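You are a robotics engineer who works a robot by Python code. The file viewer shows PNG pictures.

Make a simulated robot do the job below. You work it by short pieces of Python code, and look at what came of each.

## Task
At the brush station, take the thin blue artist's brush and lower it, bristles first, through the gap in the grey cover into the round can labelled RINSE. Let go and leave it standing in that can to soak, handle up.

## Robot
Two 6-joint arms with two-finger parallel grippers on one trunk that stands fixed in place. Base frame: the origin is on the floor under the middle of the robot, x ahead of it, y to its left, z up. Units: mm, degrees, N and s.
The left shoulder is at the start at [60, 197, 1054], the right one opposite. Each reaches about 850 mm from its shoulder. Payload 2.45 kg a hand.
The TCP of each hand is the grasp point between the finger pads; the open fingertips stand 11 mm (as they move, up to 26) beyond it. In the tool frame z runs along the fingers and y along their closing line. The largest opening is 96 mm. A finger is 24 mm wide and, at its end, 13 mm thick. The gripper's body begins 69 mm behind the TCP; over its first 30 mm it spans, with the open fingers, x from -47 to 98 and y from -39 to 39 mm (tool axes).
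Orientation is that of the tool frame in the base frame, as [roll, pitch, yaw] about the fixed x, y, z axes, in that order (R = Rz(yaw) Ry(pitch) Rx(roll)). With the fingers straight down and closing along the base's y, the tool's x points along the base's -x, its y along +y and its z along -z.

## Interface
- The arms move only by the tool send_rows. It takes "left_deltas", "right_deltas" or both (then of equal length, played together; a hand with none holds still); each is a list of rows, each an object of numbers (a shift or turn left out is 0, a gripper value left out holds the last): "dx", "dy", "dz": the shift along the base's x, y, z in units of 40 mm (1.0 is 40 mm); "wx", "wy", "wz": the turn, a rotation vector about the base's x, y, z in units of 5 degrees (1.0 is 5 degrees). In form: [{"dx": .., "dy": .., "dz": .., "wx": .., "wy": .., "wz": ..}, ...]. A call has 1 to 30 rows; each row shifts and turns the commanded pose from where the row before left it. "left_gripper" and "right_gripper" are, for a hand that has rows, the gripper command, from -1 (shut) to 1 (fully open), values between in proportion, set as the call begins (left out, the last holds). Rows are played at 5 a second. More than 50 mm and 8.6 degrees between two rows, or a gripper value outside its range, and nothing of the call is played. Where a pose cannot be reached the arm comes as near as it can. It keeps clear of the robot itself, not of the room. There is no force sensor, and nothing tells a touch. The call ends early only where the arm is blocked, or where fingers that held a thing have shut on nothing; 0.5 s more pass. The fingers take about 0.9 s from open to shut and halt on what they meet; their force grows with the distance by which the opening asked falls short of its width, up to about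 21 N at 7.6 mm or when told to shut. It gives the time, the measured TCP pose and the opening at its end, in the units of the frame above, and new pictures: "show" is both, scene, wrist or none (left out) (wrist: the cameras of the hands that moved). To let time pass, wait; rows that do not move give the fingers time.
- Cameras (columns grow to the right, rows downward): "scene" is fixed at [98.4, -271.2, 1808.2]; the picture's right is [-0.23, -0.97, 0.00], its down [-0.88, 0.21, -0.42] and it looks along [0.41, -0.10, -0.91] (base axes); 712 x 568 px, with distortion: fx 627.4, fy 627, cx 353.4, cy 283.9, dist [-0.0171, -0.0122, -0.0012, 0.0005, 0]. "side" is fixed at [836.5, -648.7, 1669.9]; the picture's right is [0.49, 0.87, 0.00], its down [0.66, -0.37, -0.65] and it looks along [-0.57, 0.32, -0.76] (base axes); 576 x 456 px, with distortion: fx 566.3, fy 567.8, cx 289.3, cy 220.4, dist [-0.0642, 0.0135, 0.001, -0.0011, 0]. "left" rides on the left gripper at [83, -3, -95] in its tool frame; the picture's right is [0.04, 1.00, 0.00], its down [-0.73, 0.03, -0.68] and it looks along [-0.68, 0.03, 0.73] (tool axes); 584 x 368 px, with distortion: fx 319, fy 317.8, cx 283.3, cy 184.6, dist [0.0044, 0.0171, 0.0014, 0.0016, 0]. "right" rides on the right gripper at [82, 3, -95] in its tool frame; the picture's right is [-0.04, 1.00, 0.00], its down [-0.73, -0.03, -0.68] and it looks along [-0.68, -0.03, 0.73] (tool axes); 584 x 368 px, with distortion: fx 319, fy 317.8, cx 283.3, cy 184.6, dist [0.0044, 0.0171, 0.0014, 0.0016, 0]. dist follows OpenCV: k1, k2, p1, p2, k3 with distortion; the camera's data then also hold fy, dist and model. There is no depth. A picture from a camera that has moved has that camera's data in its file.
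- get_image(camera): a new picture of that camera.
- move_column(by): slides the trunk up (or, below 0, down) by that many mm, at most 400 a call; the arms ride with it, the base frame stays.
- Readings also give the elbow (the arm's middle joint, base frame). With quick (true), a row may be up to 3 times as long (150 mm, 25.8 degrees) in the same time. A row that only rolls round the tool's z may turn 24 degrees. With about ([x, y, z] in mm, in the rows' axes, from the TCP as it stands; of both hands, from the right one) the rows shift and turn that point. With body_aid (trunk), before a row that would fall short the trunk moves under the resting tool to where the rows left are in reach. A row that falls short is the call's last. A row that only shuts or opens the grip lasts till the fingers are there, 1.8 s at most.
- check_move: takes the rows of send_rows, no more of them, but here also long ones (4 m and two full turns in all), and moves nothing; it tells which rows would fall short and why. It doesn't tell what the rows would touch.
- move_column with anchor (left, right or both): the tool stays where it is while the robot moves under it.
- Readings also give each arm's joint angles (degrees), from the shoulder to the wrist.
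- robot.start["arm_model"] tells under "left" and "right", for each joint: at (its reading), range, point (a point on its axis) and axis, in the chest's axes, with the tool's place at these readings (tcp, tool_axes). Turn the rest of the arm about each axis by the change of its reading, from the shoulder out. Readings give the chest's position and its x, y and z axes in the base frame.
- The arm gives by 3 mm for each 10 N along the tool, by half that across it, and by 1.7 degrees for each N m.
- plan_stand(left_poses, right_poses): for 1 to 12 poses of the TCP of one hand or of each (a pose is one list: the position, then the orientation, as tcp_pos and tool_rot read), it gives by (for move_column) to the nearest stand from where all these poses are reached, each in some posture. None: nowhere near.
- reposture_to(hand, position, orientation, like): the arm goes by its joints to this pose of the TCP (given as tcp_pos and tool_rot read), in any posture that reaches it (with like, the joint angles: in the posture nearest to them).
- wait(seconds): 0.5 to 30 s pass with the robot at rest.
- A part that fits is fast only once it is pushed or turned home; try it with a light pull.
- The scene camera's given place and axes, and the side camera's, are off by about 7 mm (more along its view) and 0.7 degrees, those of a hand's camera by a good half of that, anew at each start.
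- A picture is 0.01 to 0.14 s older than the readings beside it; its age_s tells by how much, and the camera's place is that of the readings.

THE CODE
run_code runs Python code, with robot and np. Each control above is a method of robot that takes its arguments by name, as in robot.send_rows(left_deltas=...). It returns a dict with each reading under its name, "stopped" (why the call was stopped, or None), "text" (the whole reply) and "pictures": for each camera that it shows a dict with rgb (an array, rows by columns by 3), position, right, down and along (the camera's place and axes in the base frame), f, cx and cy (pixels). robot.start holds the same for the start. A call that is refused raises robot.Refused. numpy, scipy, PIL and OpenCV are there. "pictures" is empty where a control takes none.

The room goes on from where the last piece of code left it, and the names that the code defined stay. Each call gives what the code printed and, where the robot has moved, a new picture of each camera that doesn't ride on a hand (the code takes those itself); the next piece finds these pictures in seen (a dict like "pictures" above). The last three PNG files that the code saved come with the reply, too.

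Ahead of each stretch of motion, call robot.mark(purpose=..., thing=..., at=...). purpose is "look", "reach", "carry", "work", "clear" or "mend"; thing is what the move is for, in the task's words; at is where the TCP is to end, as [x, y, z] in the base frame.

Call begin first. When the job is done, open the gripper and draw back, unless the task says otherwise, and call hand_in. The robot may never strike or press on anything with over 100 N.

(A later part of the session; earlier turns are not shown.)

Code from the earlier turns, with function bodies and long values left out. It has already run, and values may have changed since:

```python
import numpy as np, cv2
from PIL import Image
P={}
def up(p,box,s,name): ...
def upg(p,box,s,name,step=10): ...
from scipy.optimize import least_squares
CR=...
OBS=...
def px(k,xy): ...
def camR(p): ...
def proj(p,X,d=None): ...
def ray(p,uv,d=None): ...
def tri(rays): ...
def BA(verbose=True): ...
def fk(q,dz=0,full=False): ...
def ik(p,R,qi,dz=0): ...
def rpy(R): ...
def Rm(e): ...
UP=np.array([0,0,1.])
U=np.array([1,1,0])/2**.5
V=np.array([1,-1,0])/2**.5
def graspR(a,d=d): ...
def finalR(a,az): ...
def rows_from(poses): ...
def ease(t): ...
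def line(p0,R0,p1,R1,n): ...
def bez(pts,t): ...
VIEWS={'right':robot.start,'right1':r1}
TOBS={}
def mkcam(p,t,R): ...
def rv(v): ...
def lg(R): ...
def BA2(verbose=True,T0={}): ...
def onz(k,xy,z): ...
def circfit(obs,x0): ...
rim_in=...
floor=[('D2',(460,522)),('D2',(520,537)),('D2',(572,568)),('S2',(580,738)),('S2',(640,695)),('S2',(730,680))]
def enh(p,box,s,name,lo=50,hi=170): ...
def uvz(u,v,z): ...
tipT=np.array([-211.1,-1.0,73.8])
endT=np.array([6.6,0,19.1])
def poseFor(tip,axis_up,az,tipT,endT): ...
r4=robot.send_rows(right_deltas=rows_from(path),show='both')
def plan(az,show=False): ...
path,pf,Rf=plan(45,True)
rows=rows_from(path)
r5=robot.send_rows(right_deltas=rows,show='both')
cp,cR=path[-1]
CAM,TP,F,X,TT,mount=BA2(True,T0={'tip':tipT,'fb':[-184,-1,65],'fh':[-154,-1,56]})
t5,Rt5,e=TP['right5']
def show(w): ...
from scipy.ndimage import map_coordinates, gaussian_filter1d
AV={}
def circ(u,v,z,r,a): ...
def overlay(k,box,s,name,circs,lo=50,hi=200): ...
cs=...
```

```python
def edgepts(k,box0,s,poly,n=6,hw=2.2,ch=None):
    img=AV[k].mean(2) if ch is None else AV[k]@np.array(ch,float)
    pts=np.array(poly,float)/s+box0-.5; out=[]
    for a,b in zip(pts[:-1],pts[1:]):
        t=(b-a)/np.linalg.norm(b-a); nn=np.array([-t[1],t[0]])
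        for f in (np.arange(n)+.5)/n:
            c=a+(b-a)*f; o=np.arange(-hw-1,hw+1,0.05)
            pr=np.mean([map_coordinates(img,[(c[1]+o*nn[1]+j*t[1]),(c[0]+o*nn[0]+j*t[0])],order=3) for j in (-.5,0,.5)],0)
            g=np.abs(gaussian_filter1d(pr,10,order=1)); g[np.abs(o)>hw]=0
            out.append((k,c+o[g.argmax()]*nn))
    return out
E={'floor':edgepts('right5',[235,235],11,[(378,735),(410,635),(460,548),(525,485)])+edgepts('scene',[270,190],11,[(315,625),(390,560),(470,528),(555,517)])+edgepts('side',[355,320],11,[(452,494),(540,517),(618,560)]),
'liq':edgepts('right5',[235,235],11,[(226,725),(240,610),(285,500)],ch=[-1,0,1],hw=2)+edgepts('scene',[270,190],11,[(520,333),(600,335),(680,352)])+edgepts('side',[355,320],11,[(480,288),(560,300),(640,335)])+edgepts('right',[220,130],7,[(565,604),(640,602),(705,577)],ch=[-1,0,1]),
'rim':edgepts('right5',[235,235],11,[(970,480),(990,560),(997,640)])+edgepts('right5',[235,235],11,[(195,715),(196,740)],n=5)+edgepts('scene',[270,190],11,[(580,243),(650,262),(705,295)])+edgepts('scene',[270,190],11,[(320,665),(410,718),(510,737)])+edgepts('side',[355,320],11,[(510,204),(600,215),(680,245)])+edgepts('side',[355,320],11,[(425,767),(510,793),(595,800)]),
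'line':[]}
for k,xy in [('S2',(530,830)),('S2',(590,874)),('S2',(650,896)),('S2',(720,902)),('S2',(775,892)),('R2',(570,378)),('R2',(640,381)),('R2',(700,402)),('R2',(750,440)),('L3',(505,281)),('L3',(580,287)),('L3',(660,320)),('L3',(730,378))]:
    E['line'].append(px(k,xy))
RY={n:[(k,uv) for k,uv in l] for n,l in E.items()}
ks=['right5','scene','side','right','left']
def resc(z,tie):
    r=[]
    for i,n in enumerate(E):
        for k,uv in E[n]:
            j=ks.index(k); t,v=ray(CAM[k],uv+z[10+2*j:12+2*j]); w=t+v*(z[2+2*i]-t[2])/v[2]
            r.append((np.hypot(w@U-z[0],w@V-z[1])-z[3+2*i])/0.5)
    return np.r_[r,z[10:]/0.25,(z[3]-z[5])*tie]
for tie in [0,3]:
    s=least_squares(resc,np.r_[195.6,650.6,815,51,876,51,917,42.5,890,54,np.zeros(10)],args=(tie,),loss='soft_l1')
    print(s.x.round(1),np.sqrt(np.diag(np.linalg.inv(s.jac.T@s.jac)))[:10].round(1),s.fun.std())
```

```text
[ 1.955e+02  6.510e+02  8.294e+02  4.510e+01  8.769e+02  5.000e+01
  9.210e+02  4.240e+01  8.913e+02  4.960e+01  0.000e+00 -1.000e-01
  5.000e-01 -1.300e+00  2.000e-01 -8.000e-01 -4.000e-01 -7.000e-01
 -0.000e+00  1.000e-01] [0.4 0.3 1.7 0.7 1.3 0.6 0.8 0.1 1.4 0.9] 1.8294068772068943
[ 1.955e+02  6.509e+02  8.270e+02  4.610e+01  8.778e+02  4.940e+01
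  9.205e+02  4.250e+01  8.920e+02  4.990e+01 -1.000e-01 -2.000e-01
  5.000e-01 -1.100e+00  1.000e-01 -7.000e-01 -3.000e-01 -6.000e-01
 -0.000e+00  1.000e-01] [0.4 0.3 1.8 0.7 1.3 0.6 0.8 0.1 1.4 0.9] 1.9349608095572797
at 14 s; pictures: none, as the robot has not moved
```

```python
np.set_printoptions(suppress=True)
def cf(obs,x0,fix=None):
    def res(z):
        r=[]
        for k,uv in obs:
            t,v=ray(CAM[k],uv); w=t+v*(z[2]-t[2])/v[2]; r.append(np.hypot(w@U-z[0],w@V-z[1])-z[3])
        if fix: r+=[(z[i]-a)*30 for i,a in fix.items()]
        return np.array(r)
    s=least_squares(res,x0,loss='soft_l1'); return s.x.round(1),s.fun.round(1)
ln=[('R5',(753,265)),('R5',(820,222)),('R5',(900,199)),('R5',(960,199)),('R5',(1010,213)),('R8',(803,374)),('R8',(900,331)),('R8',(1000,313)),('R8',(1120,328)),('RA',(790,158)),('RA',(860,108)),('RA',(950,85)),('RA',(1010,89)),('R1',(1030,496)),('R1',(1150,507)),('R1',(1270,553))]
print('catch line',cf([px(*a) for a in ln],[-100,651,890,50]))
print('rinse line',cf(E['line'],[195,651,890,50],{0:195.6,1:650.8}))
for rr in [46,48,50,52,54]:
    print(rr,[ (k,[cf([e for e in E[n] if e[0]==k],[195,651,850,50],{0:195.6,1:650.8,3:rr})[0][2] for n in ['floor','liq'] if any(e[0]==k for e in E[n])]) for k in ['right5','scene','side','right']])
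```

```text
catch line (array([-100. ,  648.9,  896.8,   51.6]), array([-0.7, -0.5, -0.3, -0.7,  0.2,  0.1,  0.5,  0.1,  0. ,  0. ,  0.7,
       -0.1,  0.3,  0.3, -0.1,  0.1]))
rinse line (array([195.6, 650.8, 897.9,  54.1]), array([ 1.5,  0.6,  0.2, -0.3, -1. , -0.1,  0.2, -0.7, -2. , -0.8,  0.8,
        1.1,  0.2,  0. , -0. ]))
46 [('right5', [np.float64(825.8), np.float64(888.2)]), ('scene', [np.float64(824.1), np.float64(878.3)]), ('side', [np.float64(824.9), np.float64(882.4)]), ('right', [np.float64(882.6)])]
48 [('right5', [np.float64(819.6), np.float64(882.4)]), ('scene', [np.float64(820.3), np.float64(874.8)]), ('side', [np.float64(821.1), np.float64(878.8)]), ('right', [np.float64(880.8)])]
50 [('right5', [np.float64(813.4), np.float64(876.6)]), ('scene', [np.float64(816.4), np.float64(871.4)]), ('side', [np.float64(817.3), np.float64(875.2)]), ('right', [np.float64(878.9)])]
52 [('right5', [np.float64(807.3), np.float64(870.9)]), ('scene', [np.float64(812.6), np.float64(867.9)]), ('side', [np.float64(813.5), np.float64(871.6)]), ('right', [np.float64(877.1)])]
54 [('right5', [np.float64(801.2), np.float64(865.2)]), ('scene', [np.float64(808.8), np.float64(864.4)]), ('side', [np.float64(809.6), np.float64(868.0)]), ('right', [np.float64(875.2)])]
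at 14 s; pictures: none, as the robot has not moved
```

```python
tip5=t5+Rt5@TT['tip']
dl=uvz(196,665.5,819)-tip5; print(show(dl))
hz=dl*[1,1,0]
path=[(bez([t5,t5+hz-12*UP,t5+hz-70*UP,t5+dl],ease(t)),Rt5) for t in np.linspace(0,1,13)]
robot.mark(purpose='carry',thing="thin blue artist's brush into the RINSE can",at=[float(v) for v in (t5+dl).round(1)])
r6=robot.send_rows(right_deltas=rows_from(path),show='both')
print(r6['text'])
for c in ['right','scene','side']:
    P[c+'6']=r6['pictures'][c] if c in r6['pictures'] else robot.get_image(camera=c)['pictures'][c]
upg(P['right6'],(170,170,410,340),6,'a.png')
upg(P['scene6'],(260,90,440,290),6,'b.png')
upg(P['side6'],(330,250,490,456),6,'c.png')
```

```text
[   3.3    2.5 -130.1]
t: 16.2
left_tcp_pos: [368.1, -54.7, 1227.3]
left_tool_rot: [-179.9, -0.1, -180.0]
left_grip_width: 95.9
left_joint angles: [-50.4, 29.2, 0.0, 65.6, -12.8, 100.5, 49.9]
left_elbow: [183.3, 150.2, 1362.0]
right_tcp_pos: [632.7, -364.5, 1044.3]
right_tool_rot: [-148.5, -70.5, 15.3]
right_grip_width: 4.1
right_joint angles: [33.7, 39.5, 0.0, 72.3, 64.4, 67.4, 72.5]
right_elbow: [261.2, -400.2, 1232.0]
right joints allow a turn about the tool's z of: [100.0, -240.0]
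trunk travel left (down, up): [-529.0, 61.0]
chest position: [0.8, -0.1, 1053.2]
chest axes: [[1.0, 0.0, -0.0006], [0.0, 1.0, 0.0001], [0.0006, -0.0001, 1.0]]
at 16 s; pictures: scene, side, a.png, b.png, c.png
```

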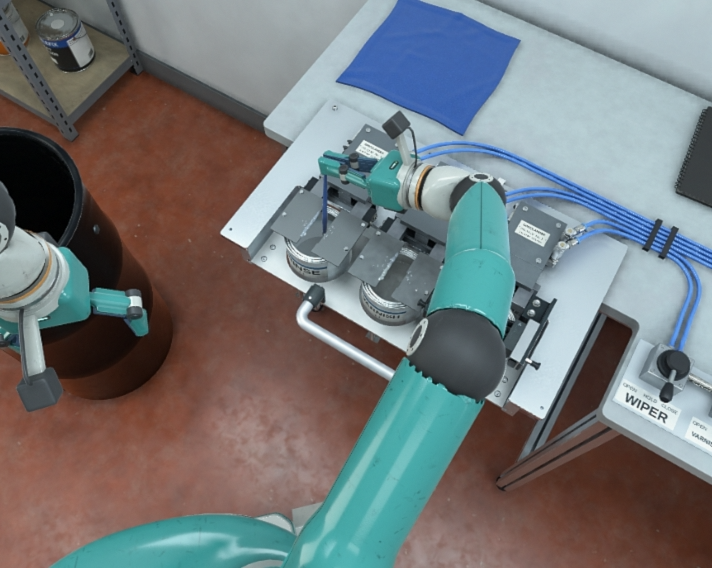

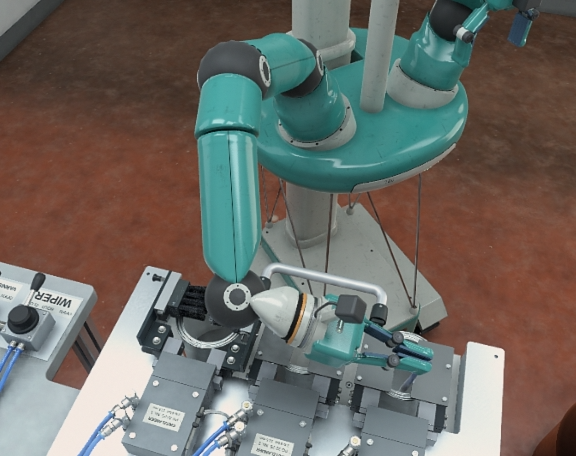

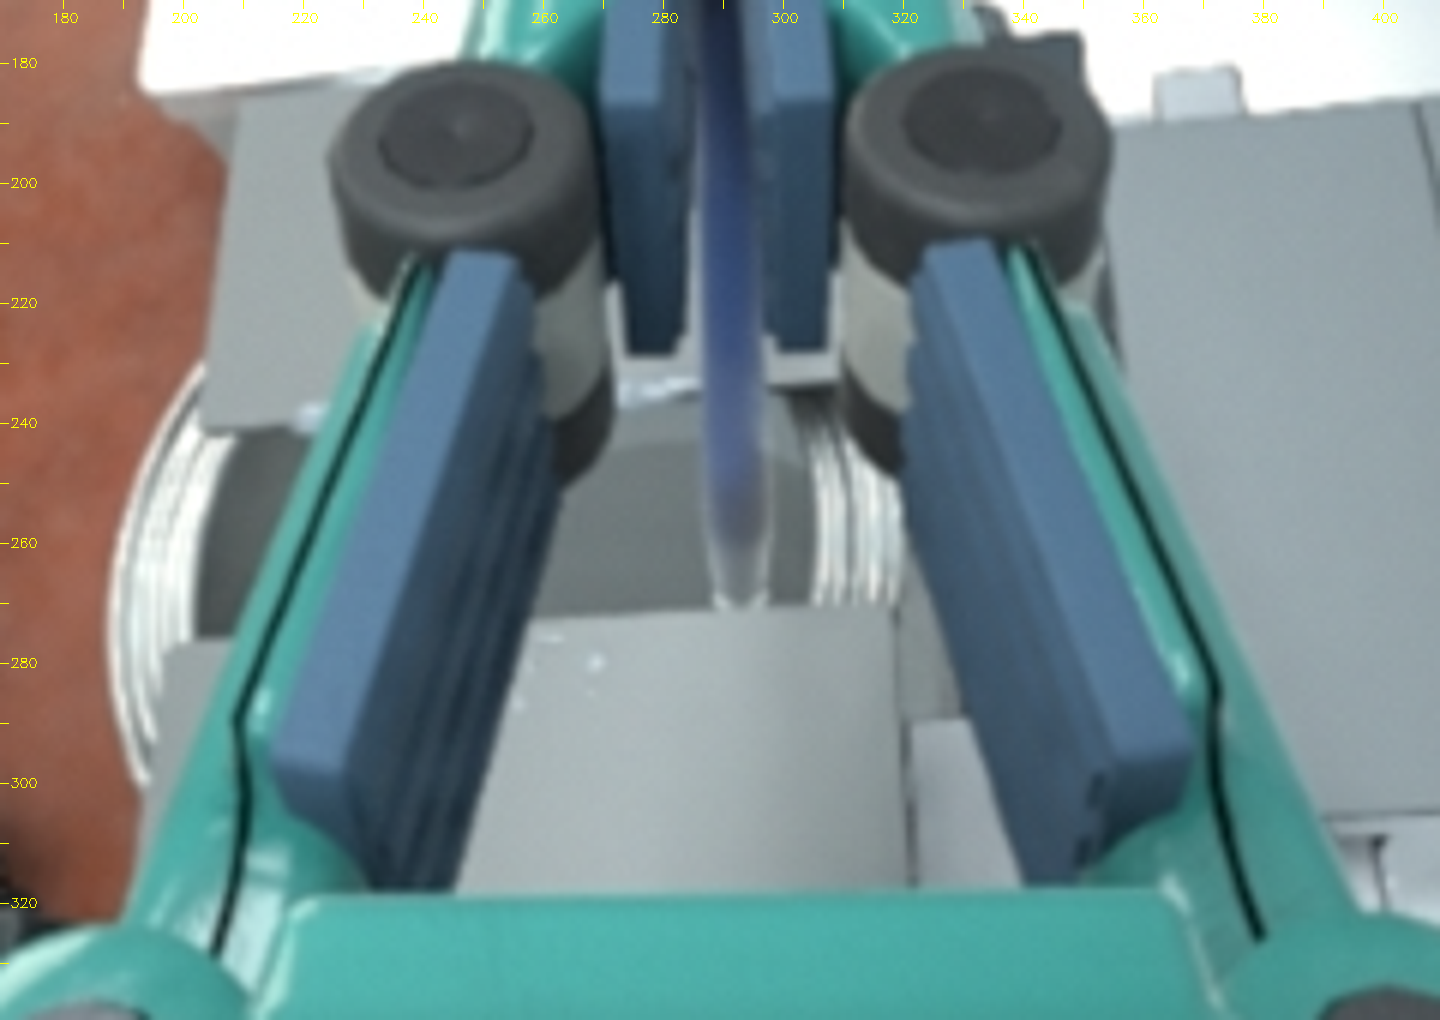

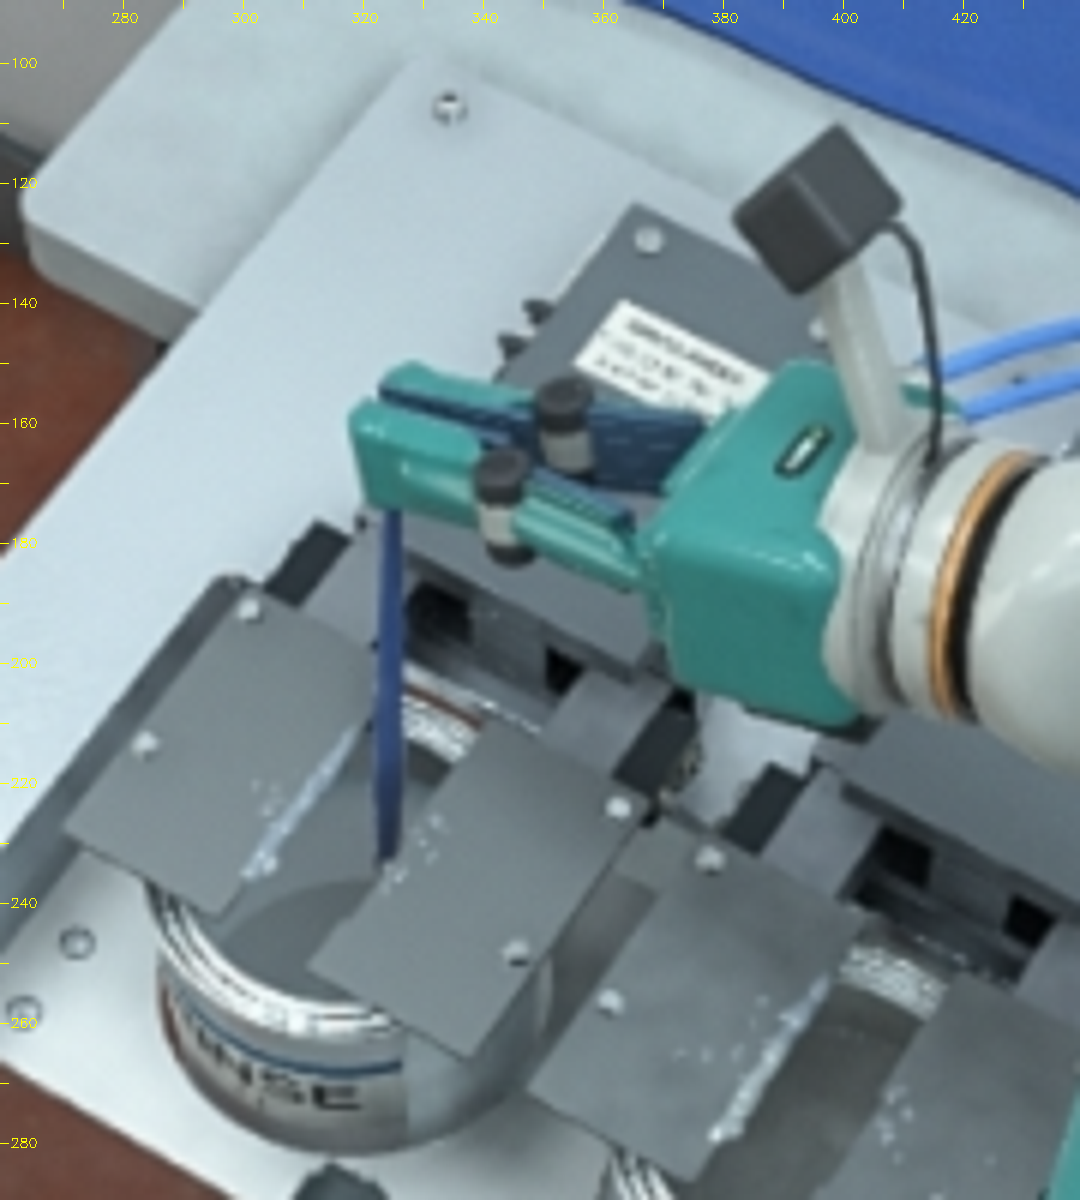

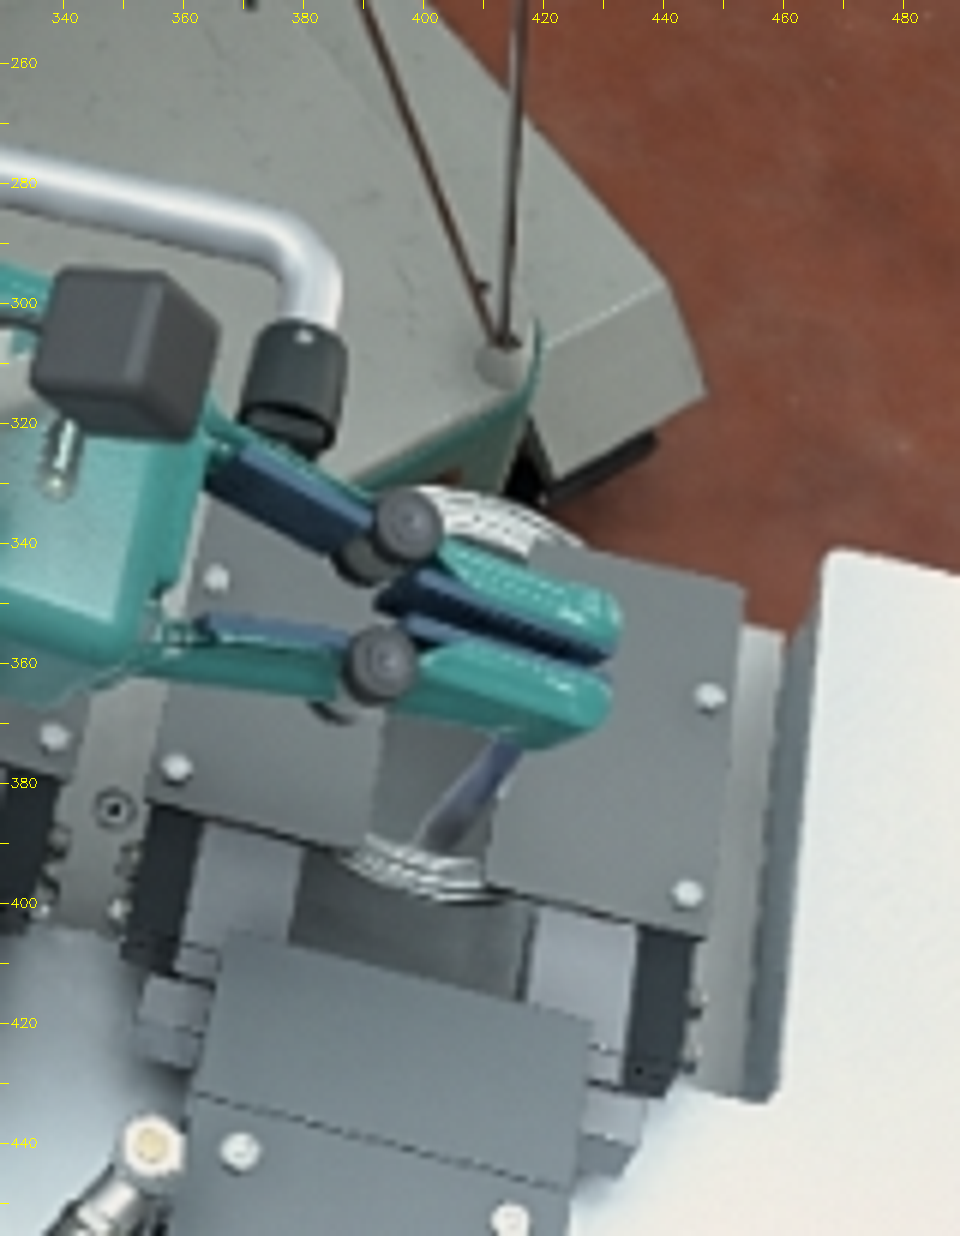

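```python
upg(P['right6'],(120,110,560,368),3,'a.png')
AV['right6']=np.mean([robot.get_image(camera='right')['pictures']['right']['rgb'].astype(float) for _ in range(3)],0)
VIEWS['right6']=r6
t6=np.array(r6['right_tcp_pos'])+TP['right5'][2][:3]; R6=Rm(r6['right_tool_rot'])
CAM['right6']=mkcam(P['right6'],t6+R6@mount[0],R6@mount[1])
for n in ['holeL','rcLF','rcRF','gLF','gRF','gRB','oLF']: print(n,((proj(CAM['right6'],X[n])+.5-[120,110])*3).round(),((proj(CAM['right6'],X[n])+.5-[170,170])*6).round())
print(show(t6+R6@TT['tip']))
cs=[((195.6,650.8,919,42.5),(255,0,0)),((195.6,650.8,821,48),(0,255,0)),((195.6,650.8,813,52),(255,255,0))]
overlay('right6',(185,205,335,305),9,'b.png',cs)
```

```text
holeL [268. 119.] [ 236. -123.]
rcLF [919. 263.] [1539.  166.]
rcRF [993. 523.] [1685.  685.]
gLF [245. 399.] [190. 437.]
gRF [229. 509.] [159. 657.]
gRB [594. 486.] [888. 612.]
oLF [266. 232.] [232. 103.]
[196.5 665.  820.6]
at 16 s; pictures: a.png, b.png
```

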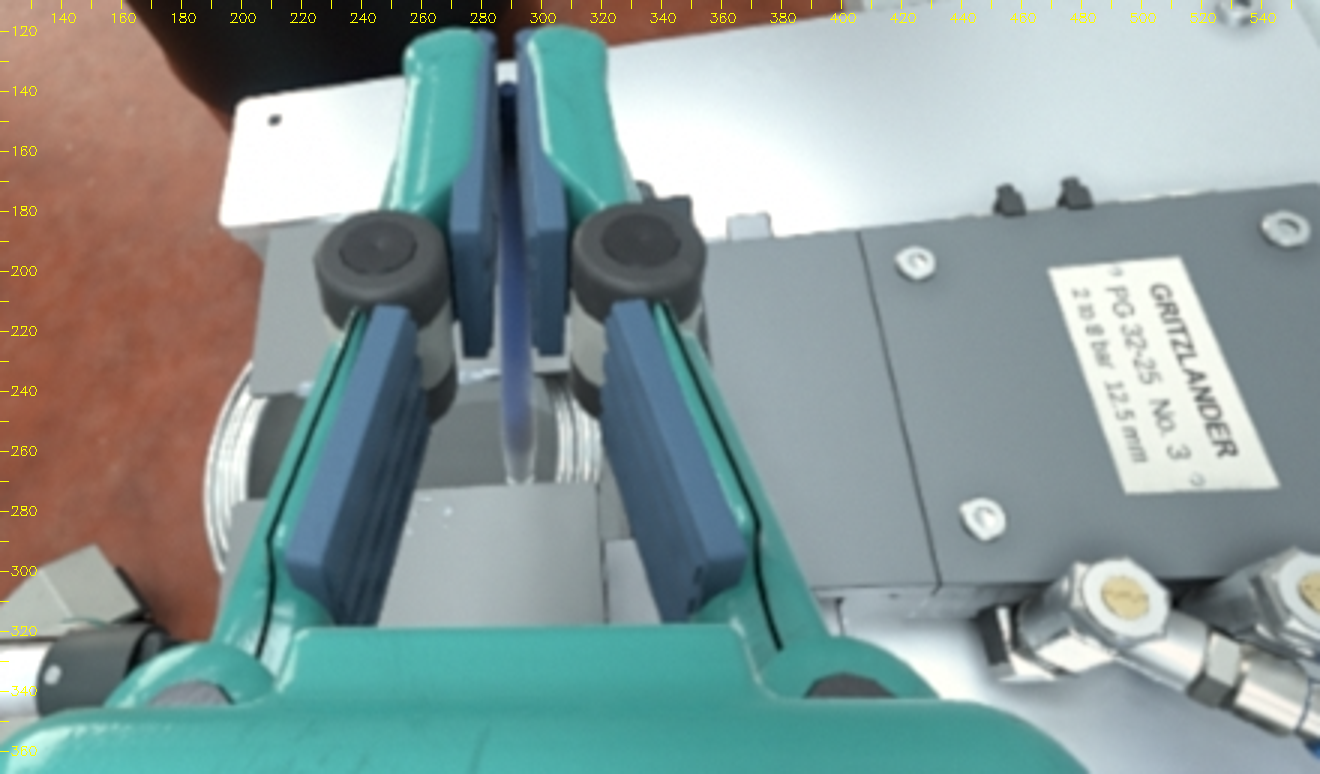

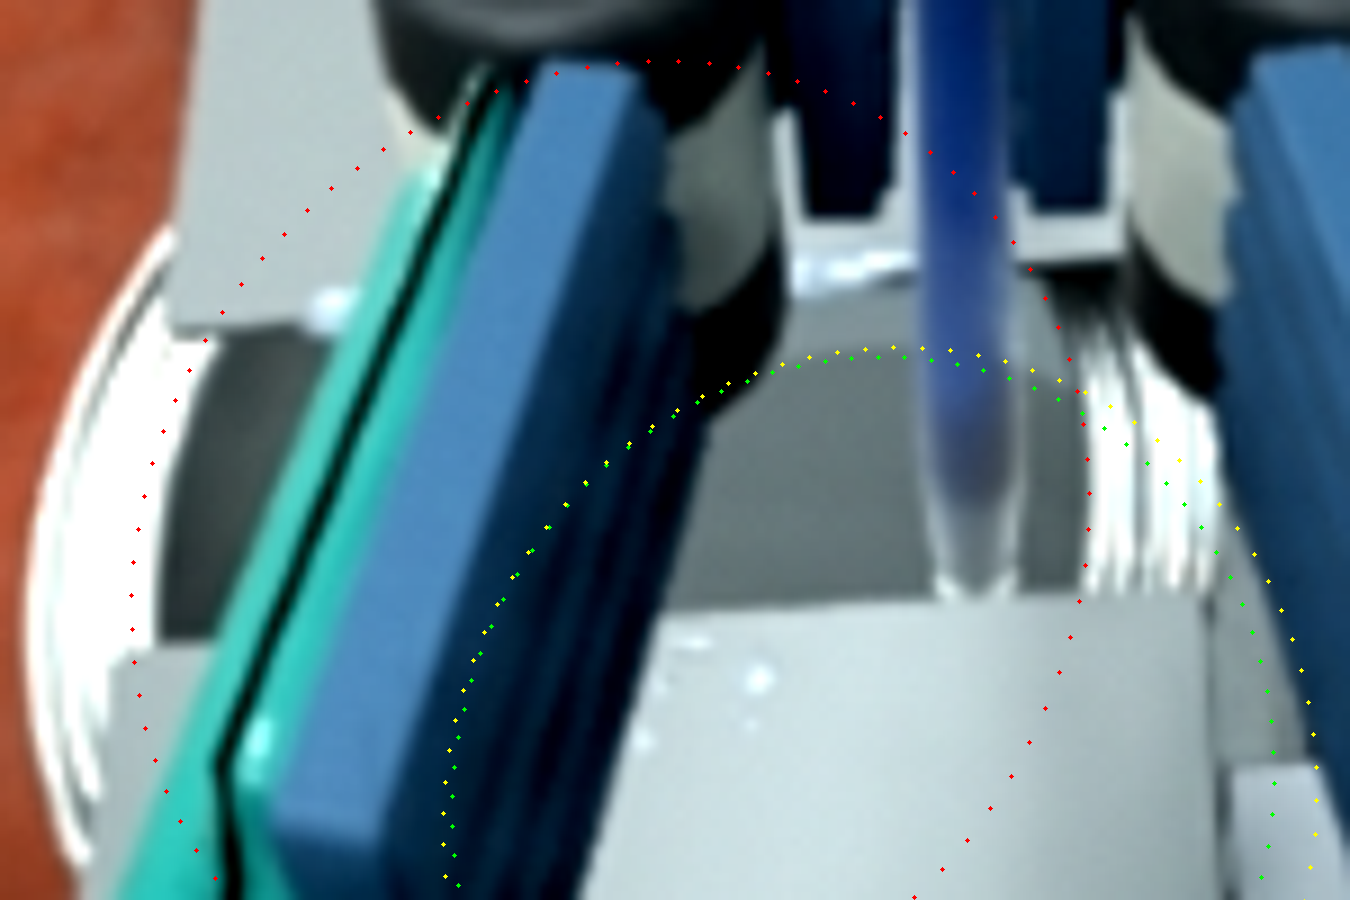

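```python
CR.update({'RB':('right6',120,110,3),'RC':('right6',170,170,6)})
for n,v in dict(holeL=(275,120),rcLF=(915,263),rcRF=(983,519),hset=(53,675)).items(): OBS[n]['RB']=v
for n,v in dict(gLF=(200,428),gRF=(166,646),gRB=(893,605),oLF=(239,102)).items(): OBS[n]['RC']=v
CAM,TP,F,X,TT,mount=BA2(False,T0=TT)
t6,R6,e=TP['right6']; print(t6,e,TP['right5'][0],TT['tip'])
tp=t6+R6@TT['tip']; fh=t6+R6@TT['fh']; en=t6+R6@endT
print('tip',show(tp),'end',show(en),'at rim',show(tp+(en-tp)*(922-tp[2])/(en[2]-tp[2])))
for n in ['gLF','gLB','gRF','gRB']: print(n,show(X[n]))
fl=E['floor']+edgepts('right6',[185,205],9,[(795,365),(850,357),(895,354)])
print(cf(fl,[195,651,815,50],{0:195.6,1:650.8})[0])
for rr in [48,50,52]: print(rr,[(k,cf([e for e in fl if e[0]==k],[195,651,850,50],{0:195.6,1:650.8,3:rr})[0][2]) for k in ['right5','right6','scene','side']])
```

```text
[ 632.64058114 -365.47914596 1044.69284932] [-0.05941886 -0.97914596  0.39284932  0.08115139  0.05895764  0.16742082] [ 629.48603581 -365.30982554 1170.32722543] [-213.40456793   -1.27528195   70.98029481]
tip [194.9 664.9 823.6] end [ 209.1  705.7 1045.5] at rim [201.2 683.  922. ]
gLF [210.  613.3 931.6]
gLB [210.3 703.2 931.6]
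gRF [181.7 612.5 931.4]
gRB [181.3 703.3 931.5]
[195.6 650.8 819.4  48.7]
48 [('right5', np.float64(820.7)), ('right6', np.float64(822.8)), ('scene', np.float64(820.3)), ('side', np.float64(821.2))]
50 [('right5', np.float64(814.5)), ('right6', np.float64(817.5)), ('scene', np.float64(816.5)), ('side', np.float64(817.4))]
52 [('right5', np.float64(808.4)), ('right6', np.float64(812.3)), ('scene', np.float64(812.7)), ('side', np.float64(813.6))]
at 16 s; pictures: none, as the robot has not moved
```

```python
dl=uvz(0.5,1.5,-6)
r=robot.send_rows(right_deltas=rows_from(line(t6,R6,t6+dl,R6,2)))
print(r['stopped'],r['right_tcp_pos'],r['right_grip_width'])
pback=t6+dl-110*U-20*V+85*UP
robot.mark(purpose='clear',thing="thin blue artist's brush",at=[float(v) for v in pback.round(1)])
r7=robot.send_rows(right_deltas=[{}],right_gripper=0.0,show='both')
print(r7['text'])
for c in ['right','scene','side']:
    P[c+'7']=r7['pictures'][c] if c in r7['pictures'] else robot.get_image(camera=c)['pictures'][c]
upg(P['right7'],(120,90,460,340),4,'a.png')
upg(P['scene7'],(260,90,440,290),6,'b.png')
upg(P['side7'],(330,250,490,456),6,'c.png')
```

```text
None [633.6, -367.6, 1037.1] 4.1
t: 18.0
left_tcp_pos: [368.1, -54.7, 1227.2]
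left_tool_rot: [-179.9, -0.1, -180.0]
left_grip_width: 95.9
left_joint angles: [-50.4, 29.3, 0.0, 65.6, -12.8, 100.5, 49.9]
left_elbow: [183.3, 150.2, 1362.0]
right_tcp_pos: [633.8, -367.5, 1037.3]
right_tool_rot: [-148.4, -70.4, 15.4]
right_grip_width: 48.2
right_joint angles: [34.1, 40.4, 0.0, 71.6, 64.3, 67.6, 72.1]
right_elbow: [263.5, -408.1, 1223.3]
right joints allow a turn about the tool's z of: [100.0, -240.0]
trunk travel left (down, up): [-529.0, 61.0]
chest position: [0.8, -0.0, 1053.2]
chest axes: [[1.0, 0.0, -0.0006], [0.0, 1.0, 0.0], [0.0006, 0.0, 1.0]]
at 18 s; pictures: scene, side, a.png, b.png, c.png
```

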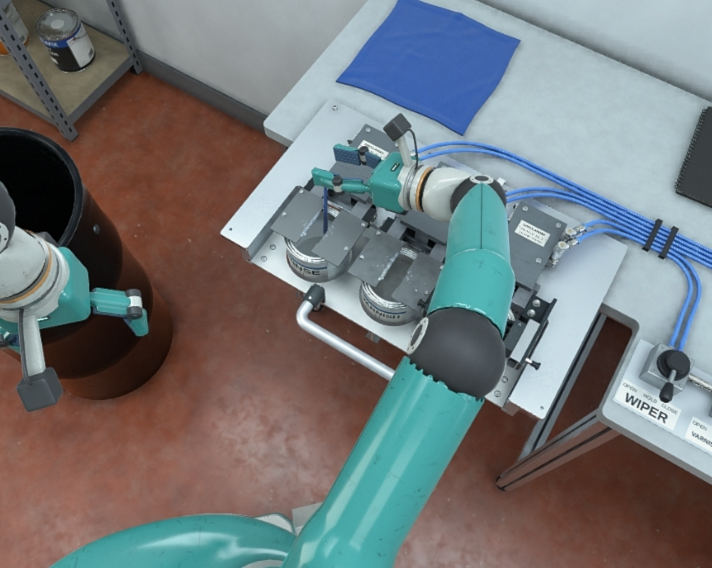

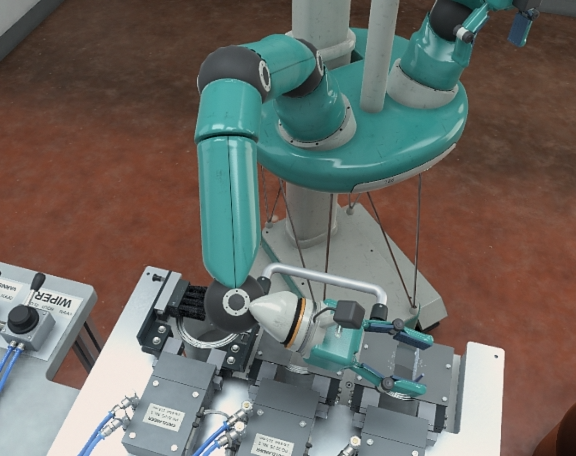

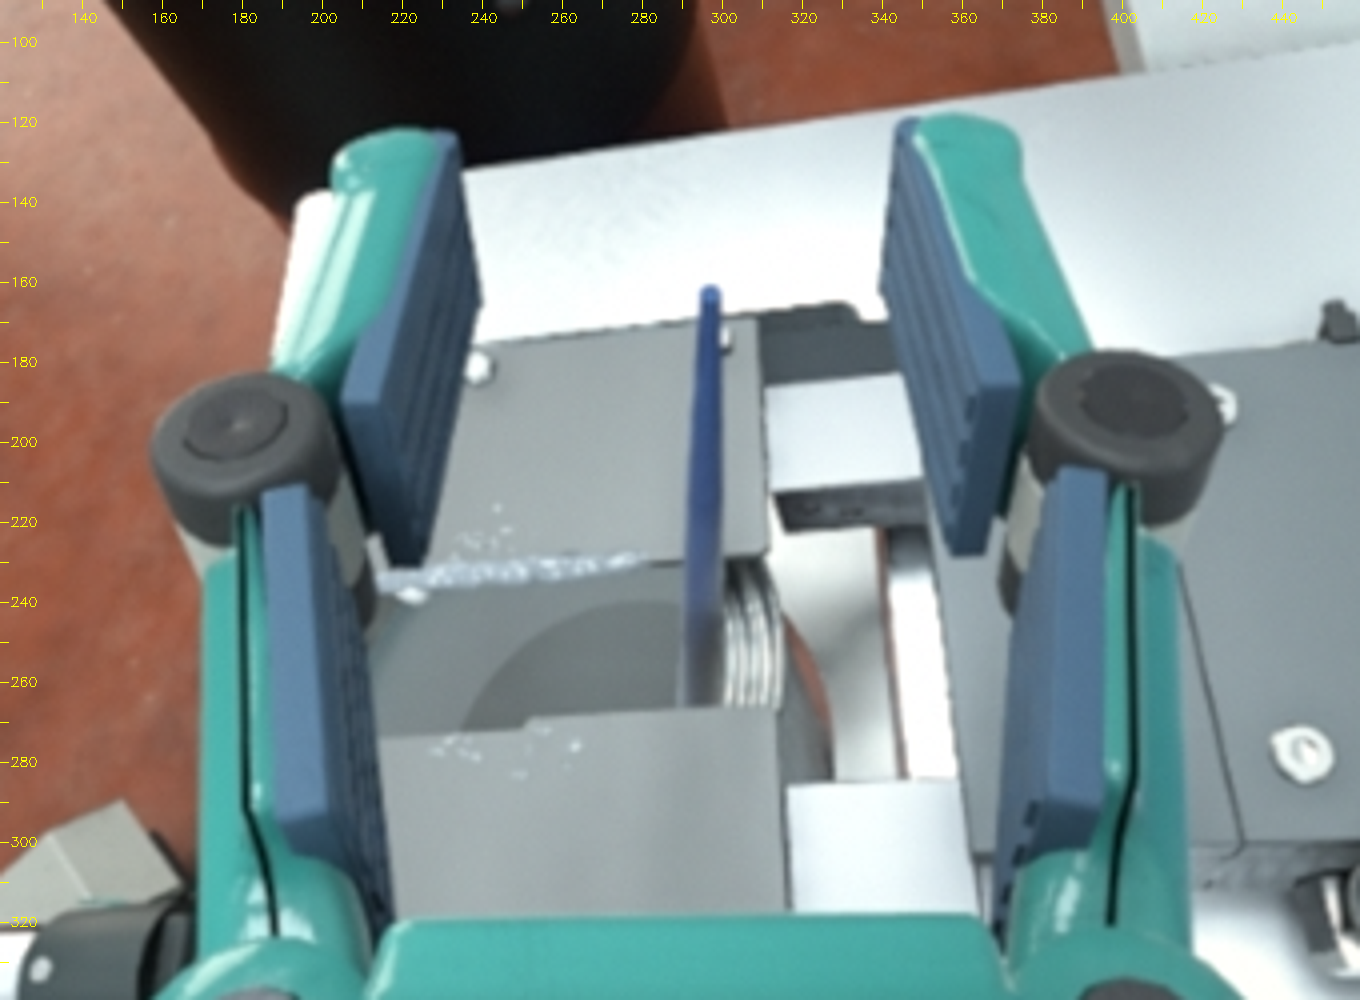

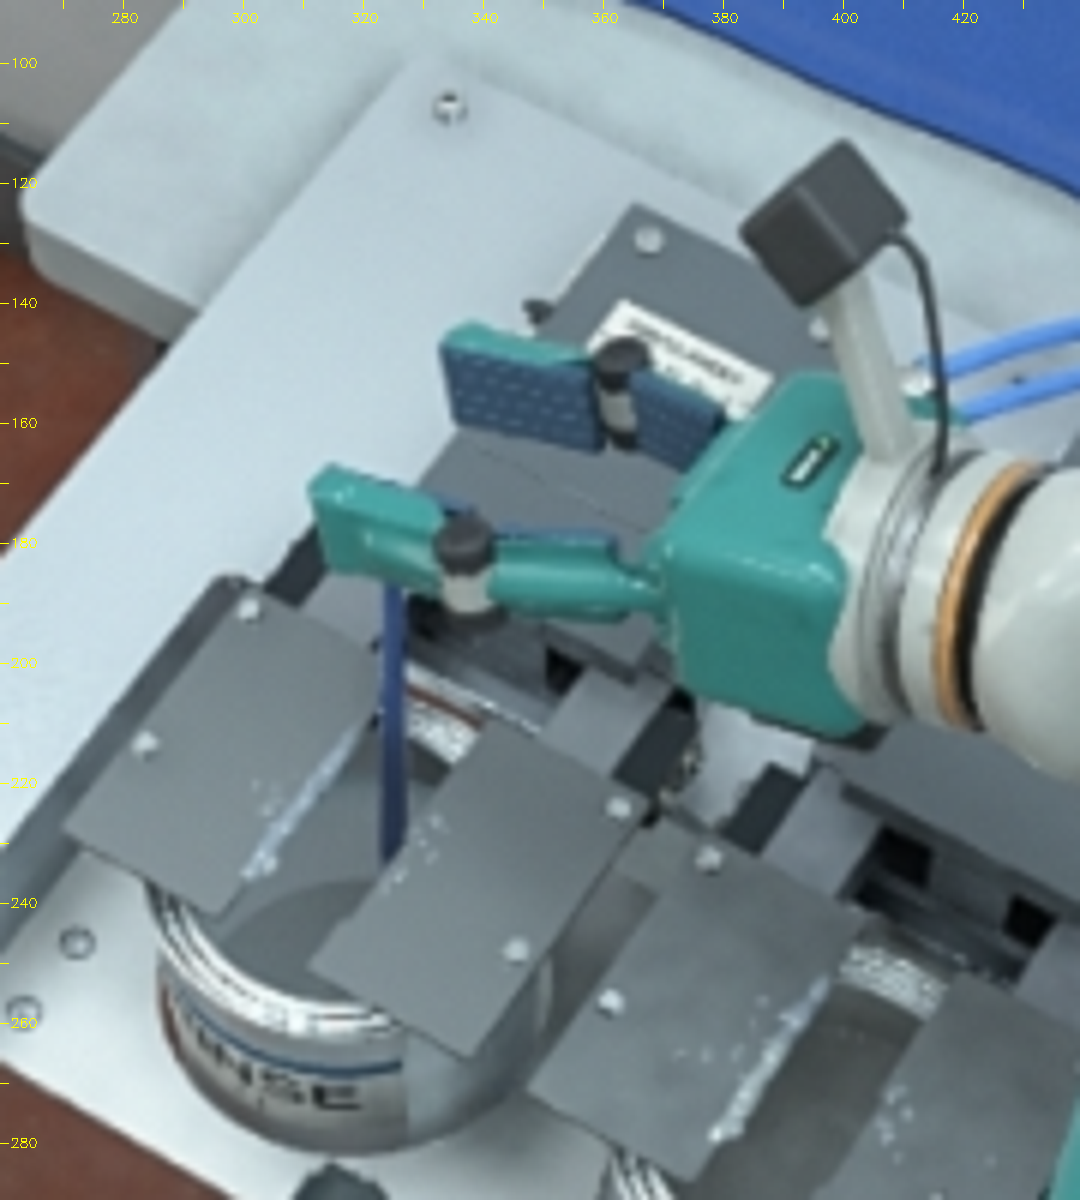

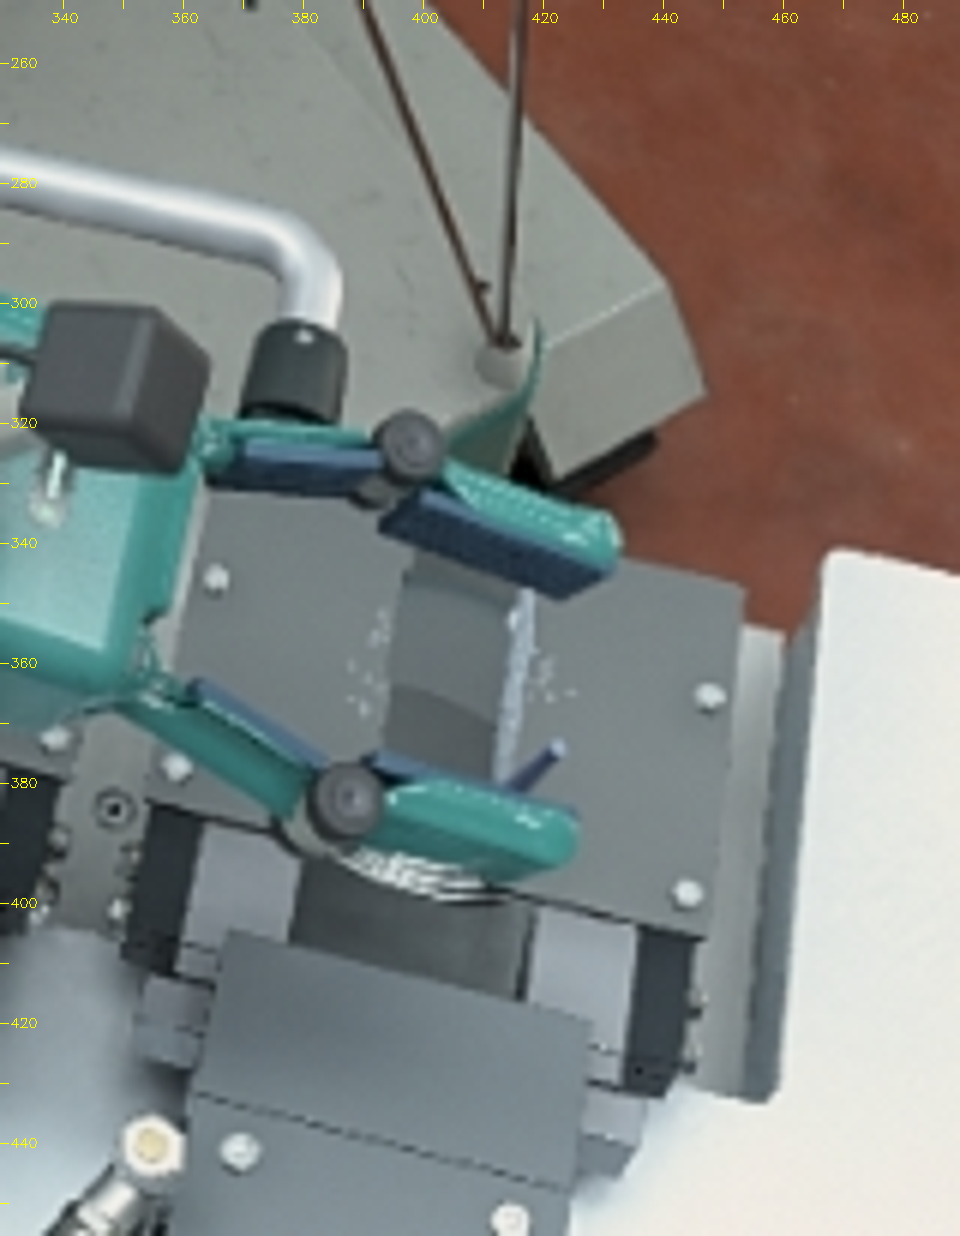

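```python
p0=t6+dl
path=[(bez([p0,p0-45*R6[:,2]+25*UP,pback],ease(t)),R6) for t in np.linspace(0,1,9)]
r8=robot.send_rows(right_deltas=rows_from(path),right_gripper=1.0,show='both')
print(r8['text'])
for c in ['right','scene','side']:
    P[c+'8']=r8['pictures'][c] if c in r8['pictures'] else robot.get_image(camera=c)['pictures'][c]
robot.wait(seconds=2)
for c in ['right','scene','side','left']:
    P[c+'9']=robot.get_image(camera=c)['pictures'][c]
print([np.abs(cv2.GaussianBlur(P[c+'9']['rgb'].astype(float)-P[c+'8']['rgb'],(5,5),0)).max().round(1) for c in ['right','scene','side']])
upg(P['right9'],(0,0,584,368),2,'a.png',step=20)
upg(P['scene9'],(260,90,440,290),6,'b.png')
upg(P['side9'],(330,250,490,456),6,'c.png')
```

```text
t: 20.1
left_tcp_pos: [367.9, -54.6, 1227.3]
left_tool_rot: [-179.9, -0.1, -180.0]
left_grip_width: 95.9
left_joint angles: [-50.4, 29.3, 0.0, 65.6, -12.8, 100.5, 49.9]
left_elbow: [182.6, 151.3, 1364.9]
right_tcp_pos: [541.4, -429.7, 1122.6]
right_tool_rot: [-148.4, -70.3, 15.2]
right_grip_width: 95.9
right_joint angles: [43.2, 26.8, 0.0, 75.0, 60.2, 80.0, 77.4]
right_elbow: [194.6, -413.5, 1278.7]
right joints allow a turn about the tool's z of: [90.0, -250.0]
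trunk travel left (down, up): [-529.0, 61.0]
chest position: [0.6, -0.0, 1053.2]
chest axes: [[1.0, 0.0, -0.0005], [0.0, 1.0, 0.0], [0.0005, 0.0, 1.0]]
[np.float64(72.9), np.float64(54.0), np.float64(55.2)]
at 22 s; pictures: scene, side, a.png, b.png, c.png
```

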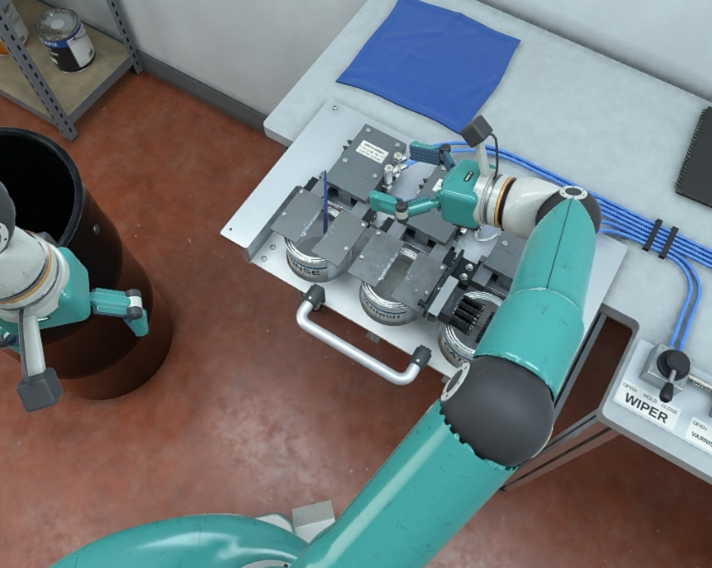

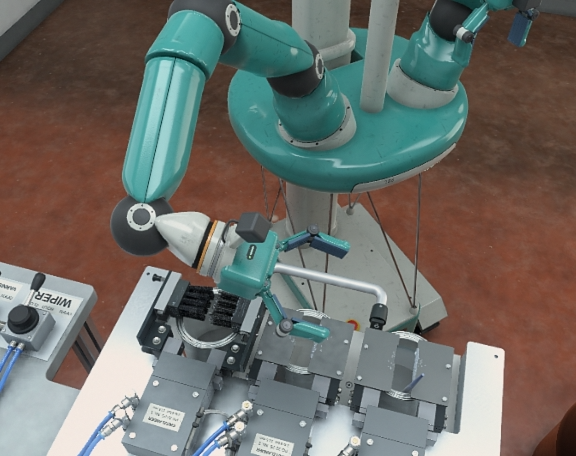

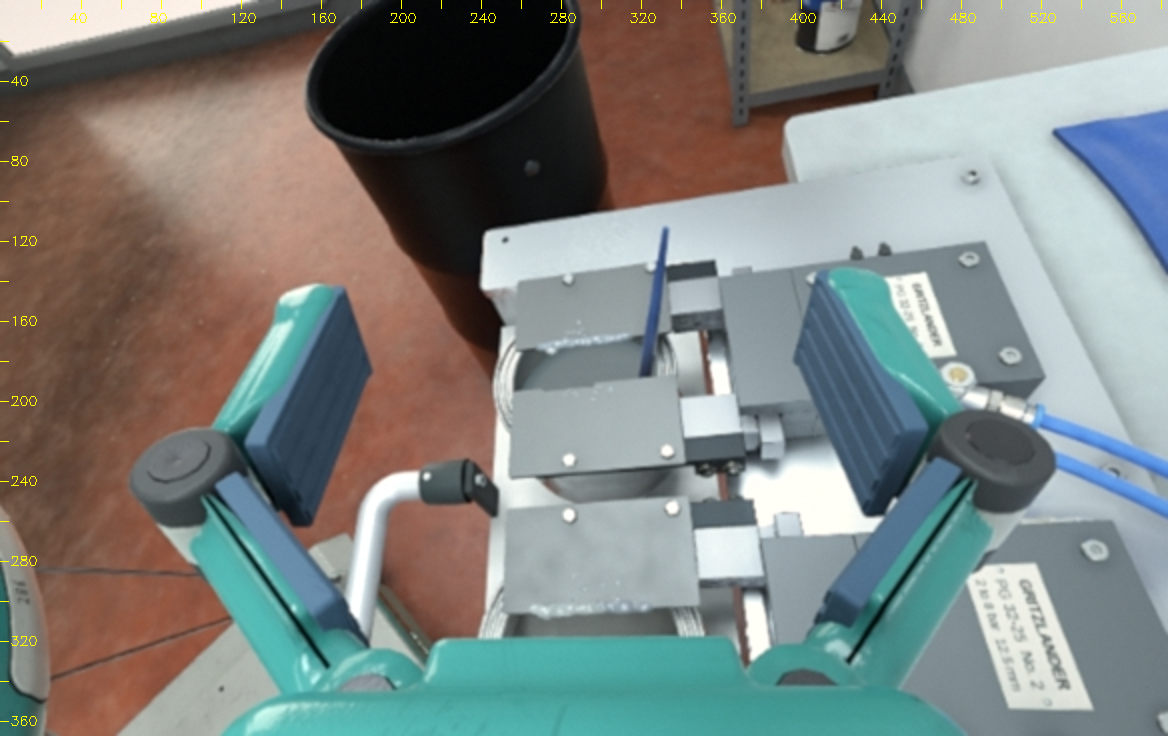

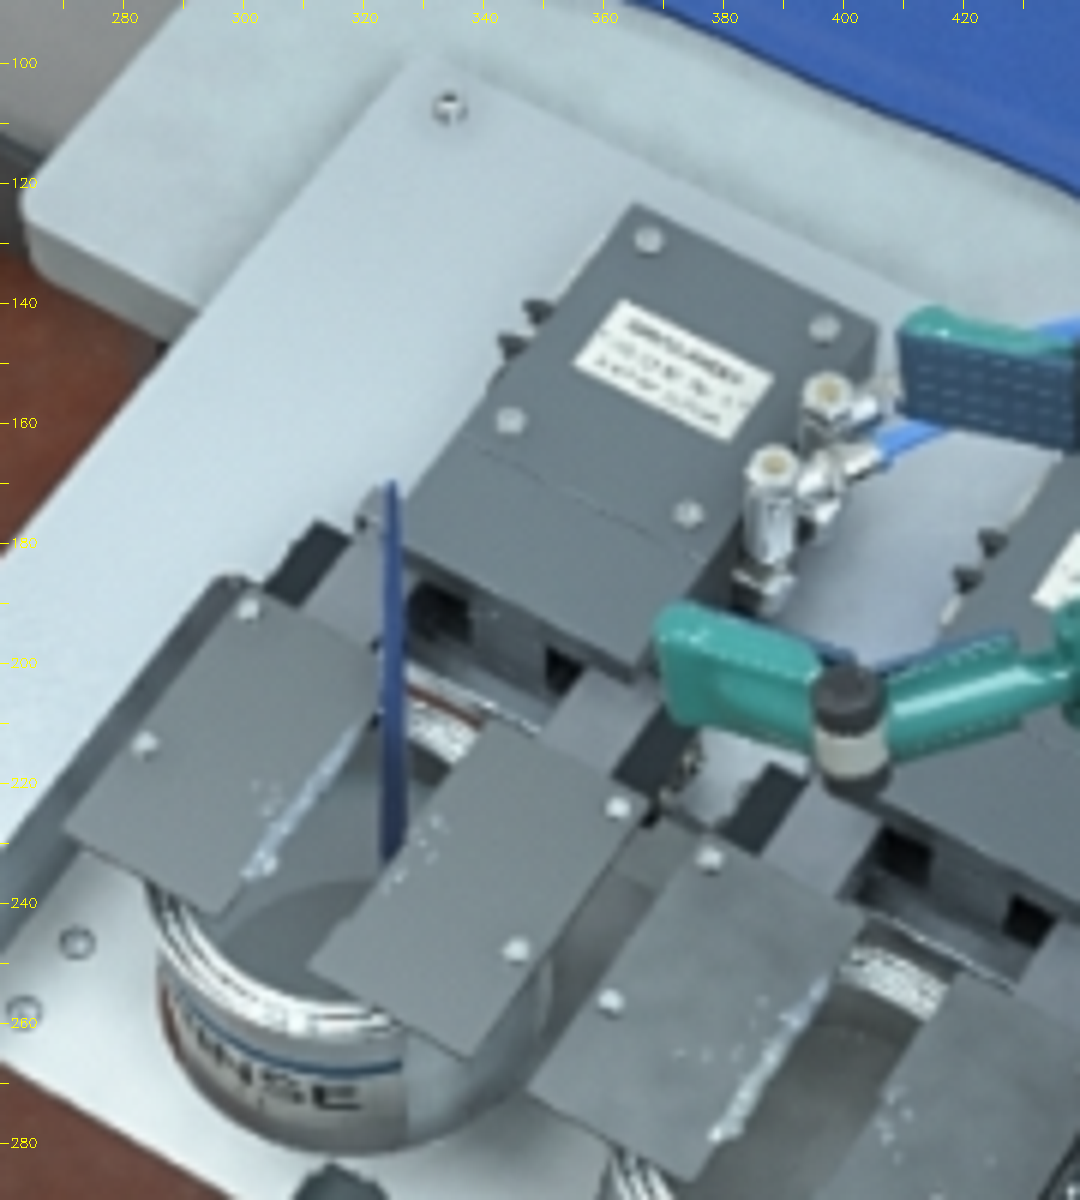

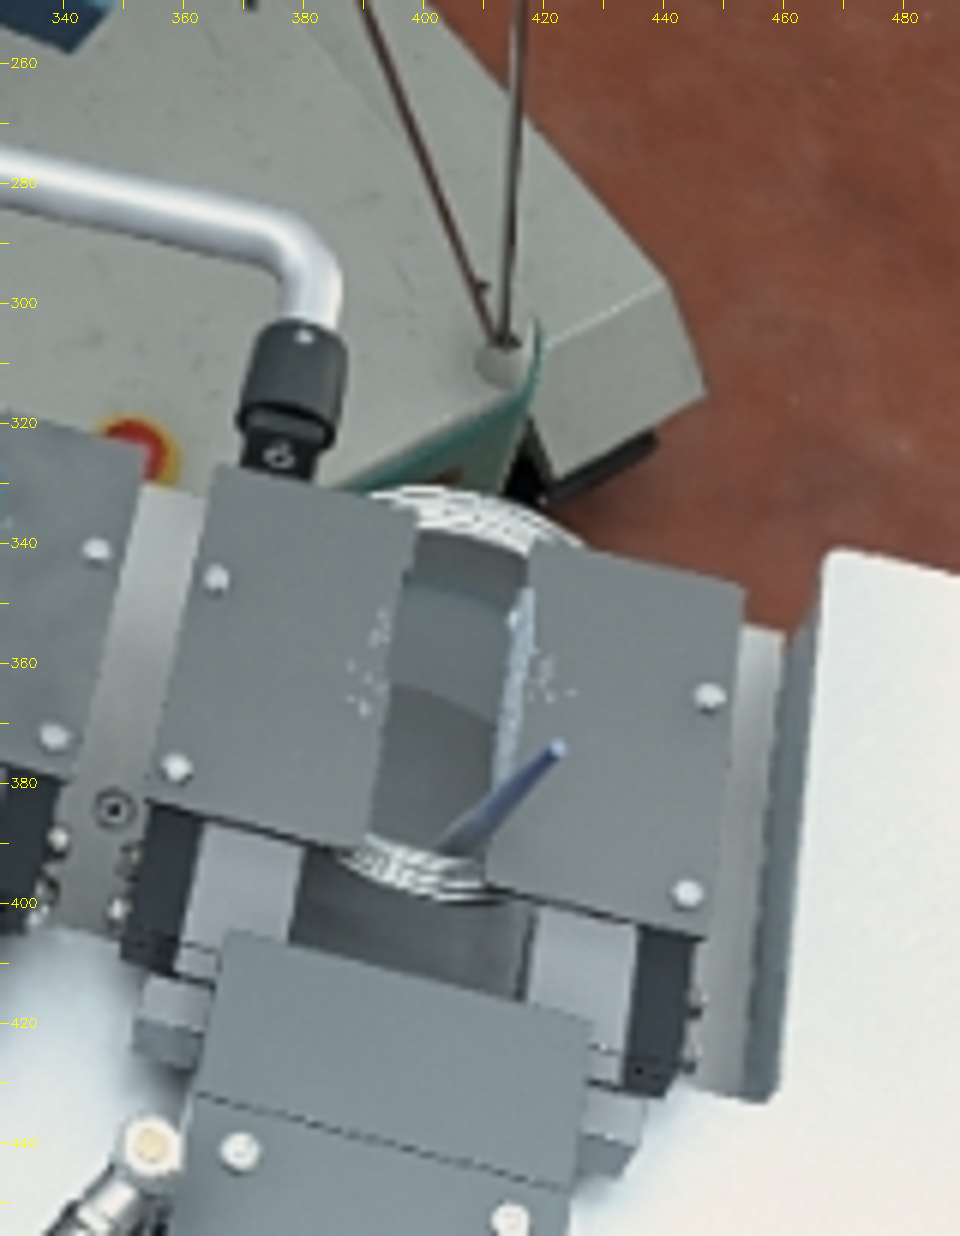

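```python
top=tri([ray(CAM['scene'],px('S9',(391,483))[1]),ray(CAM['side'],px('D9',(557,748))[1])]); print('top',show(top),'hand distance',np.linalg.norm(top-r8['right_tcp_pos']).round())
for c,b in [('scene',(300,160,350,250)),('side',(390,360,440,400))]:
    dd=np.abs(cv2.GaussianBlur(P[c+'9']['rgb'].astype(float)-P[c+'8']['rgb'],(5,5),0)).max(2)
    print(c,'change at brush',dd[b[1]:b[3],b[0]:b[2]].max().round(1),'largest change at',np.unravel_index(dd.argmax(),dd.shape)[::-1])
```

```text
top [ 212.2  707.3 1011.5] hand distance 175.0
scene change at brush 1.7 largest change at (np.int64(454), np.int64(434))
side change at brush 1.5 largest change at (np.int64(226), np.int64(291))
at 22 s; pictures: none, as the robot has not moved
```

Request:
hand_in()

```text
Handed in.
```

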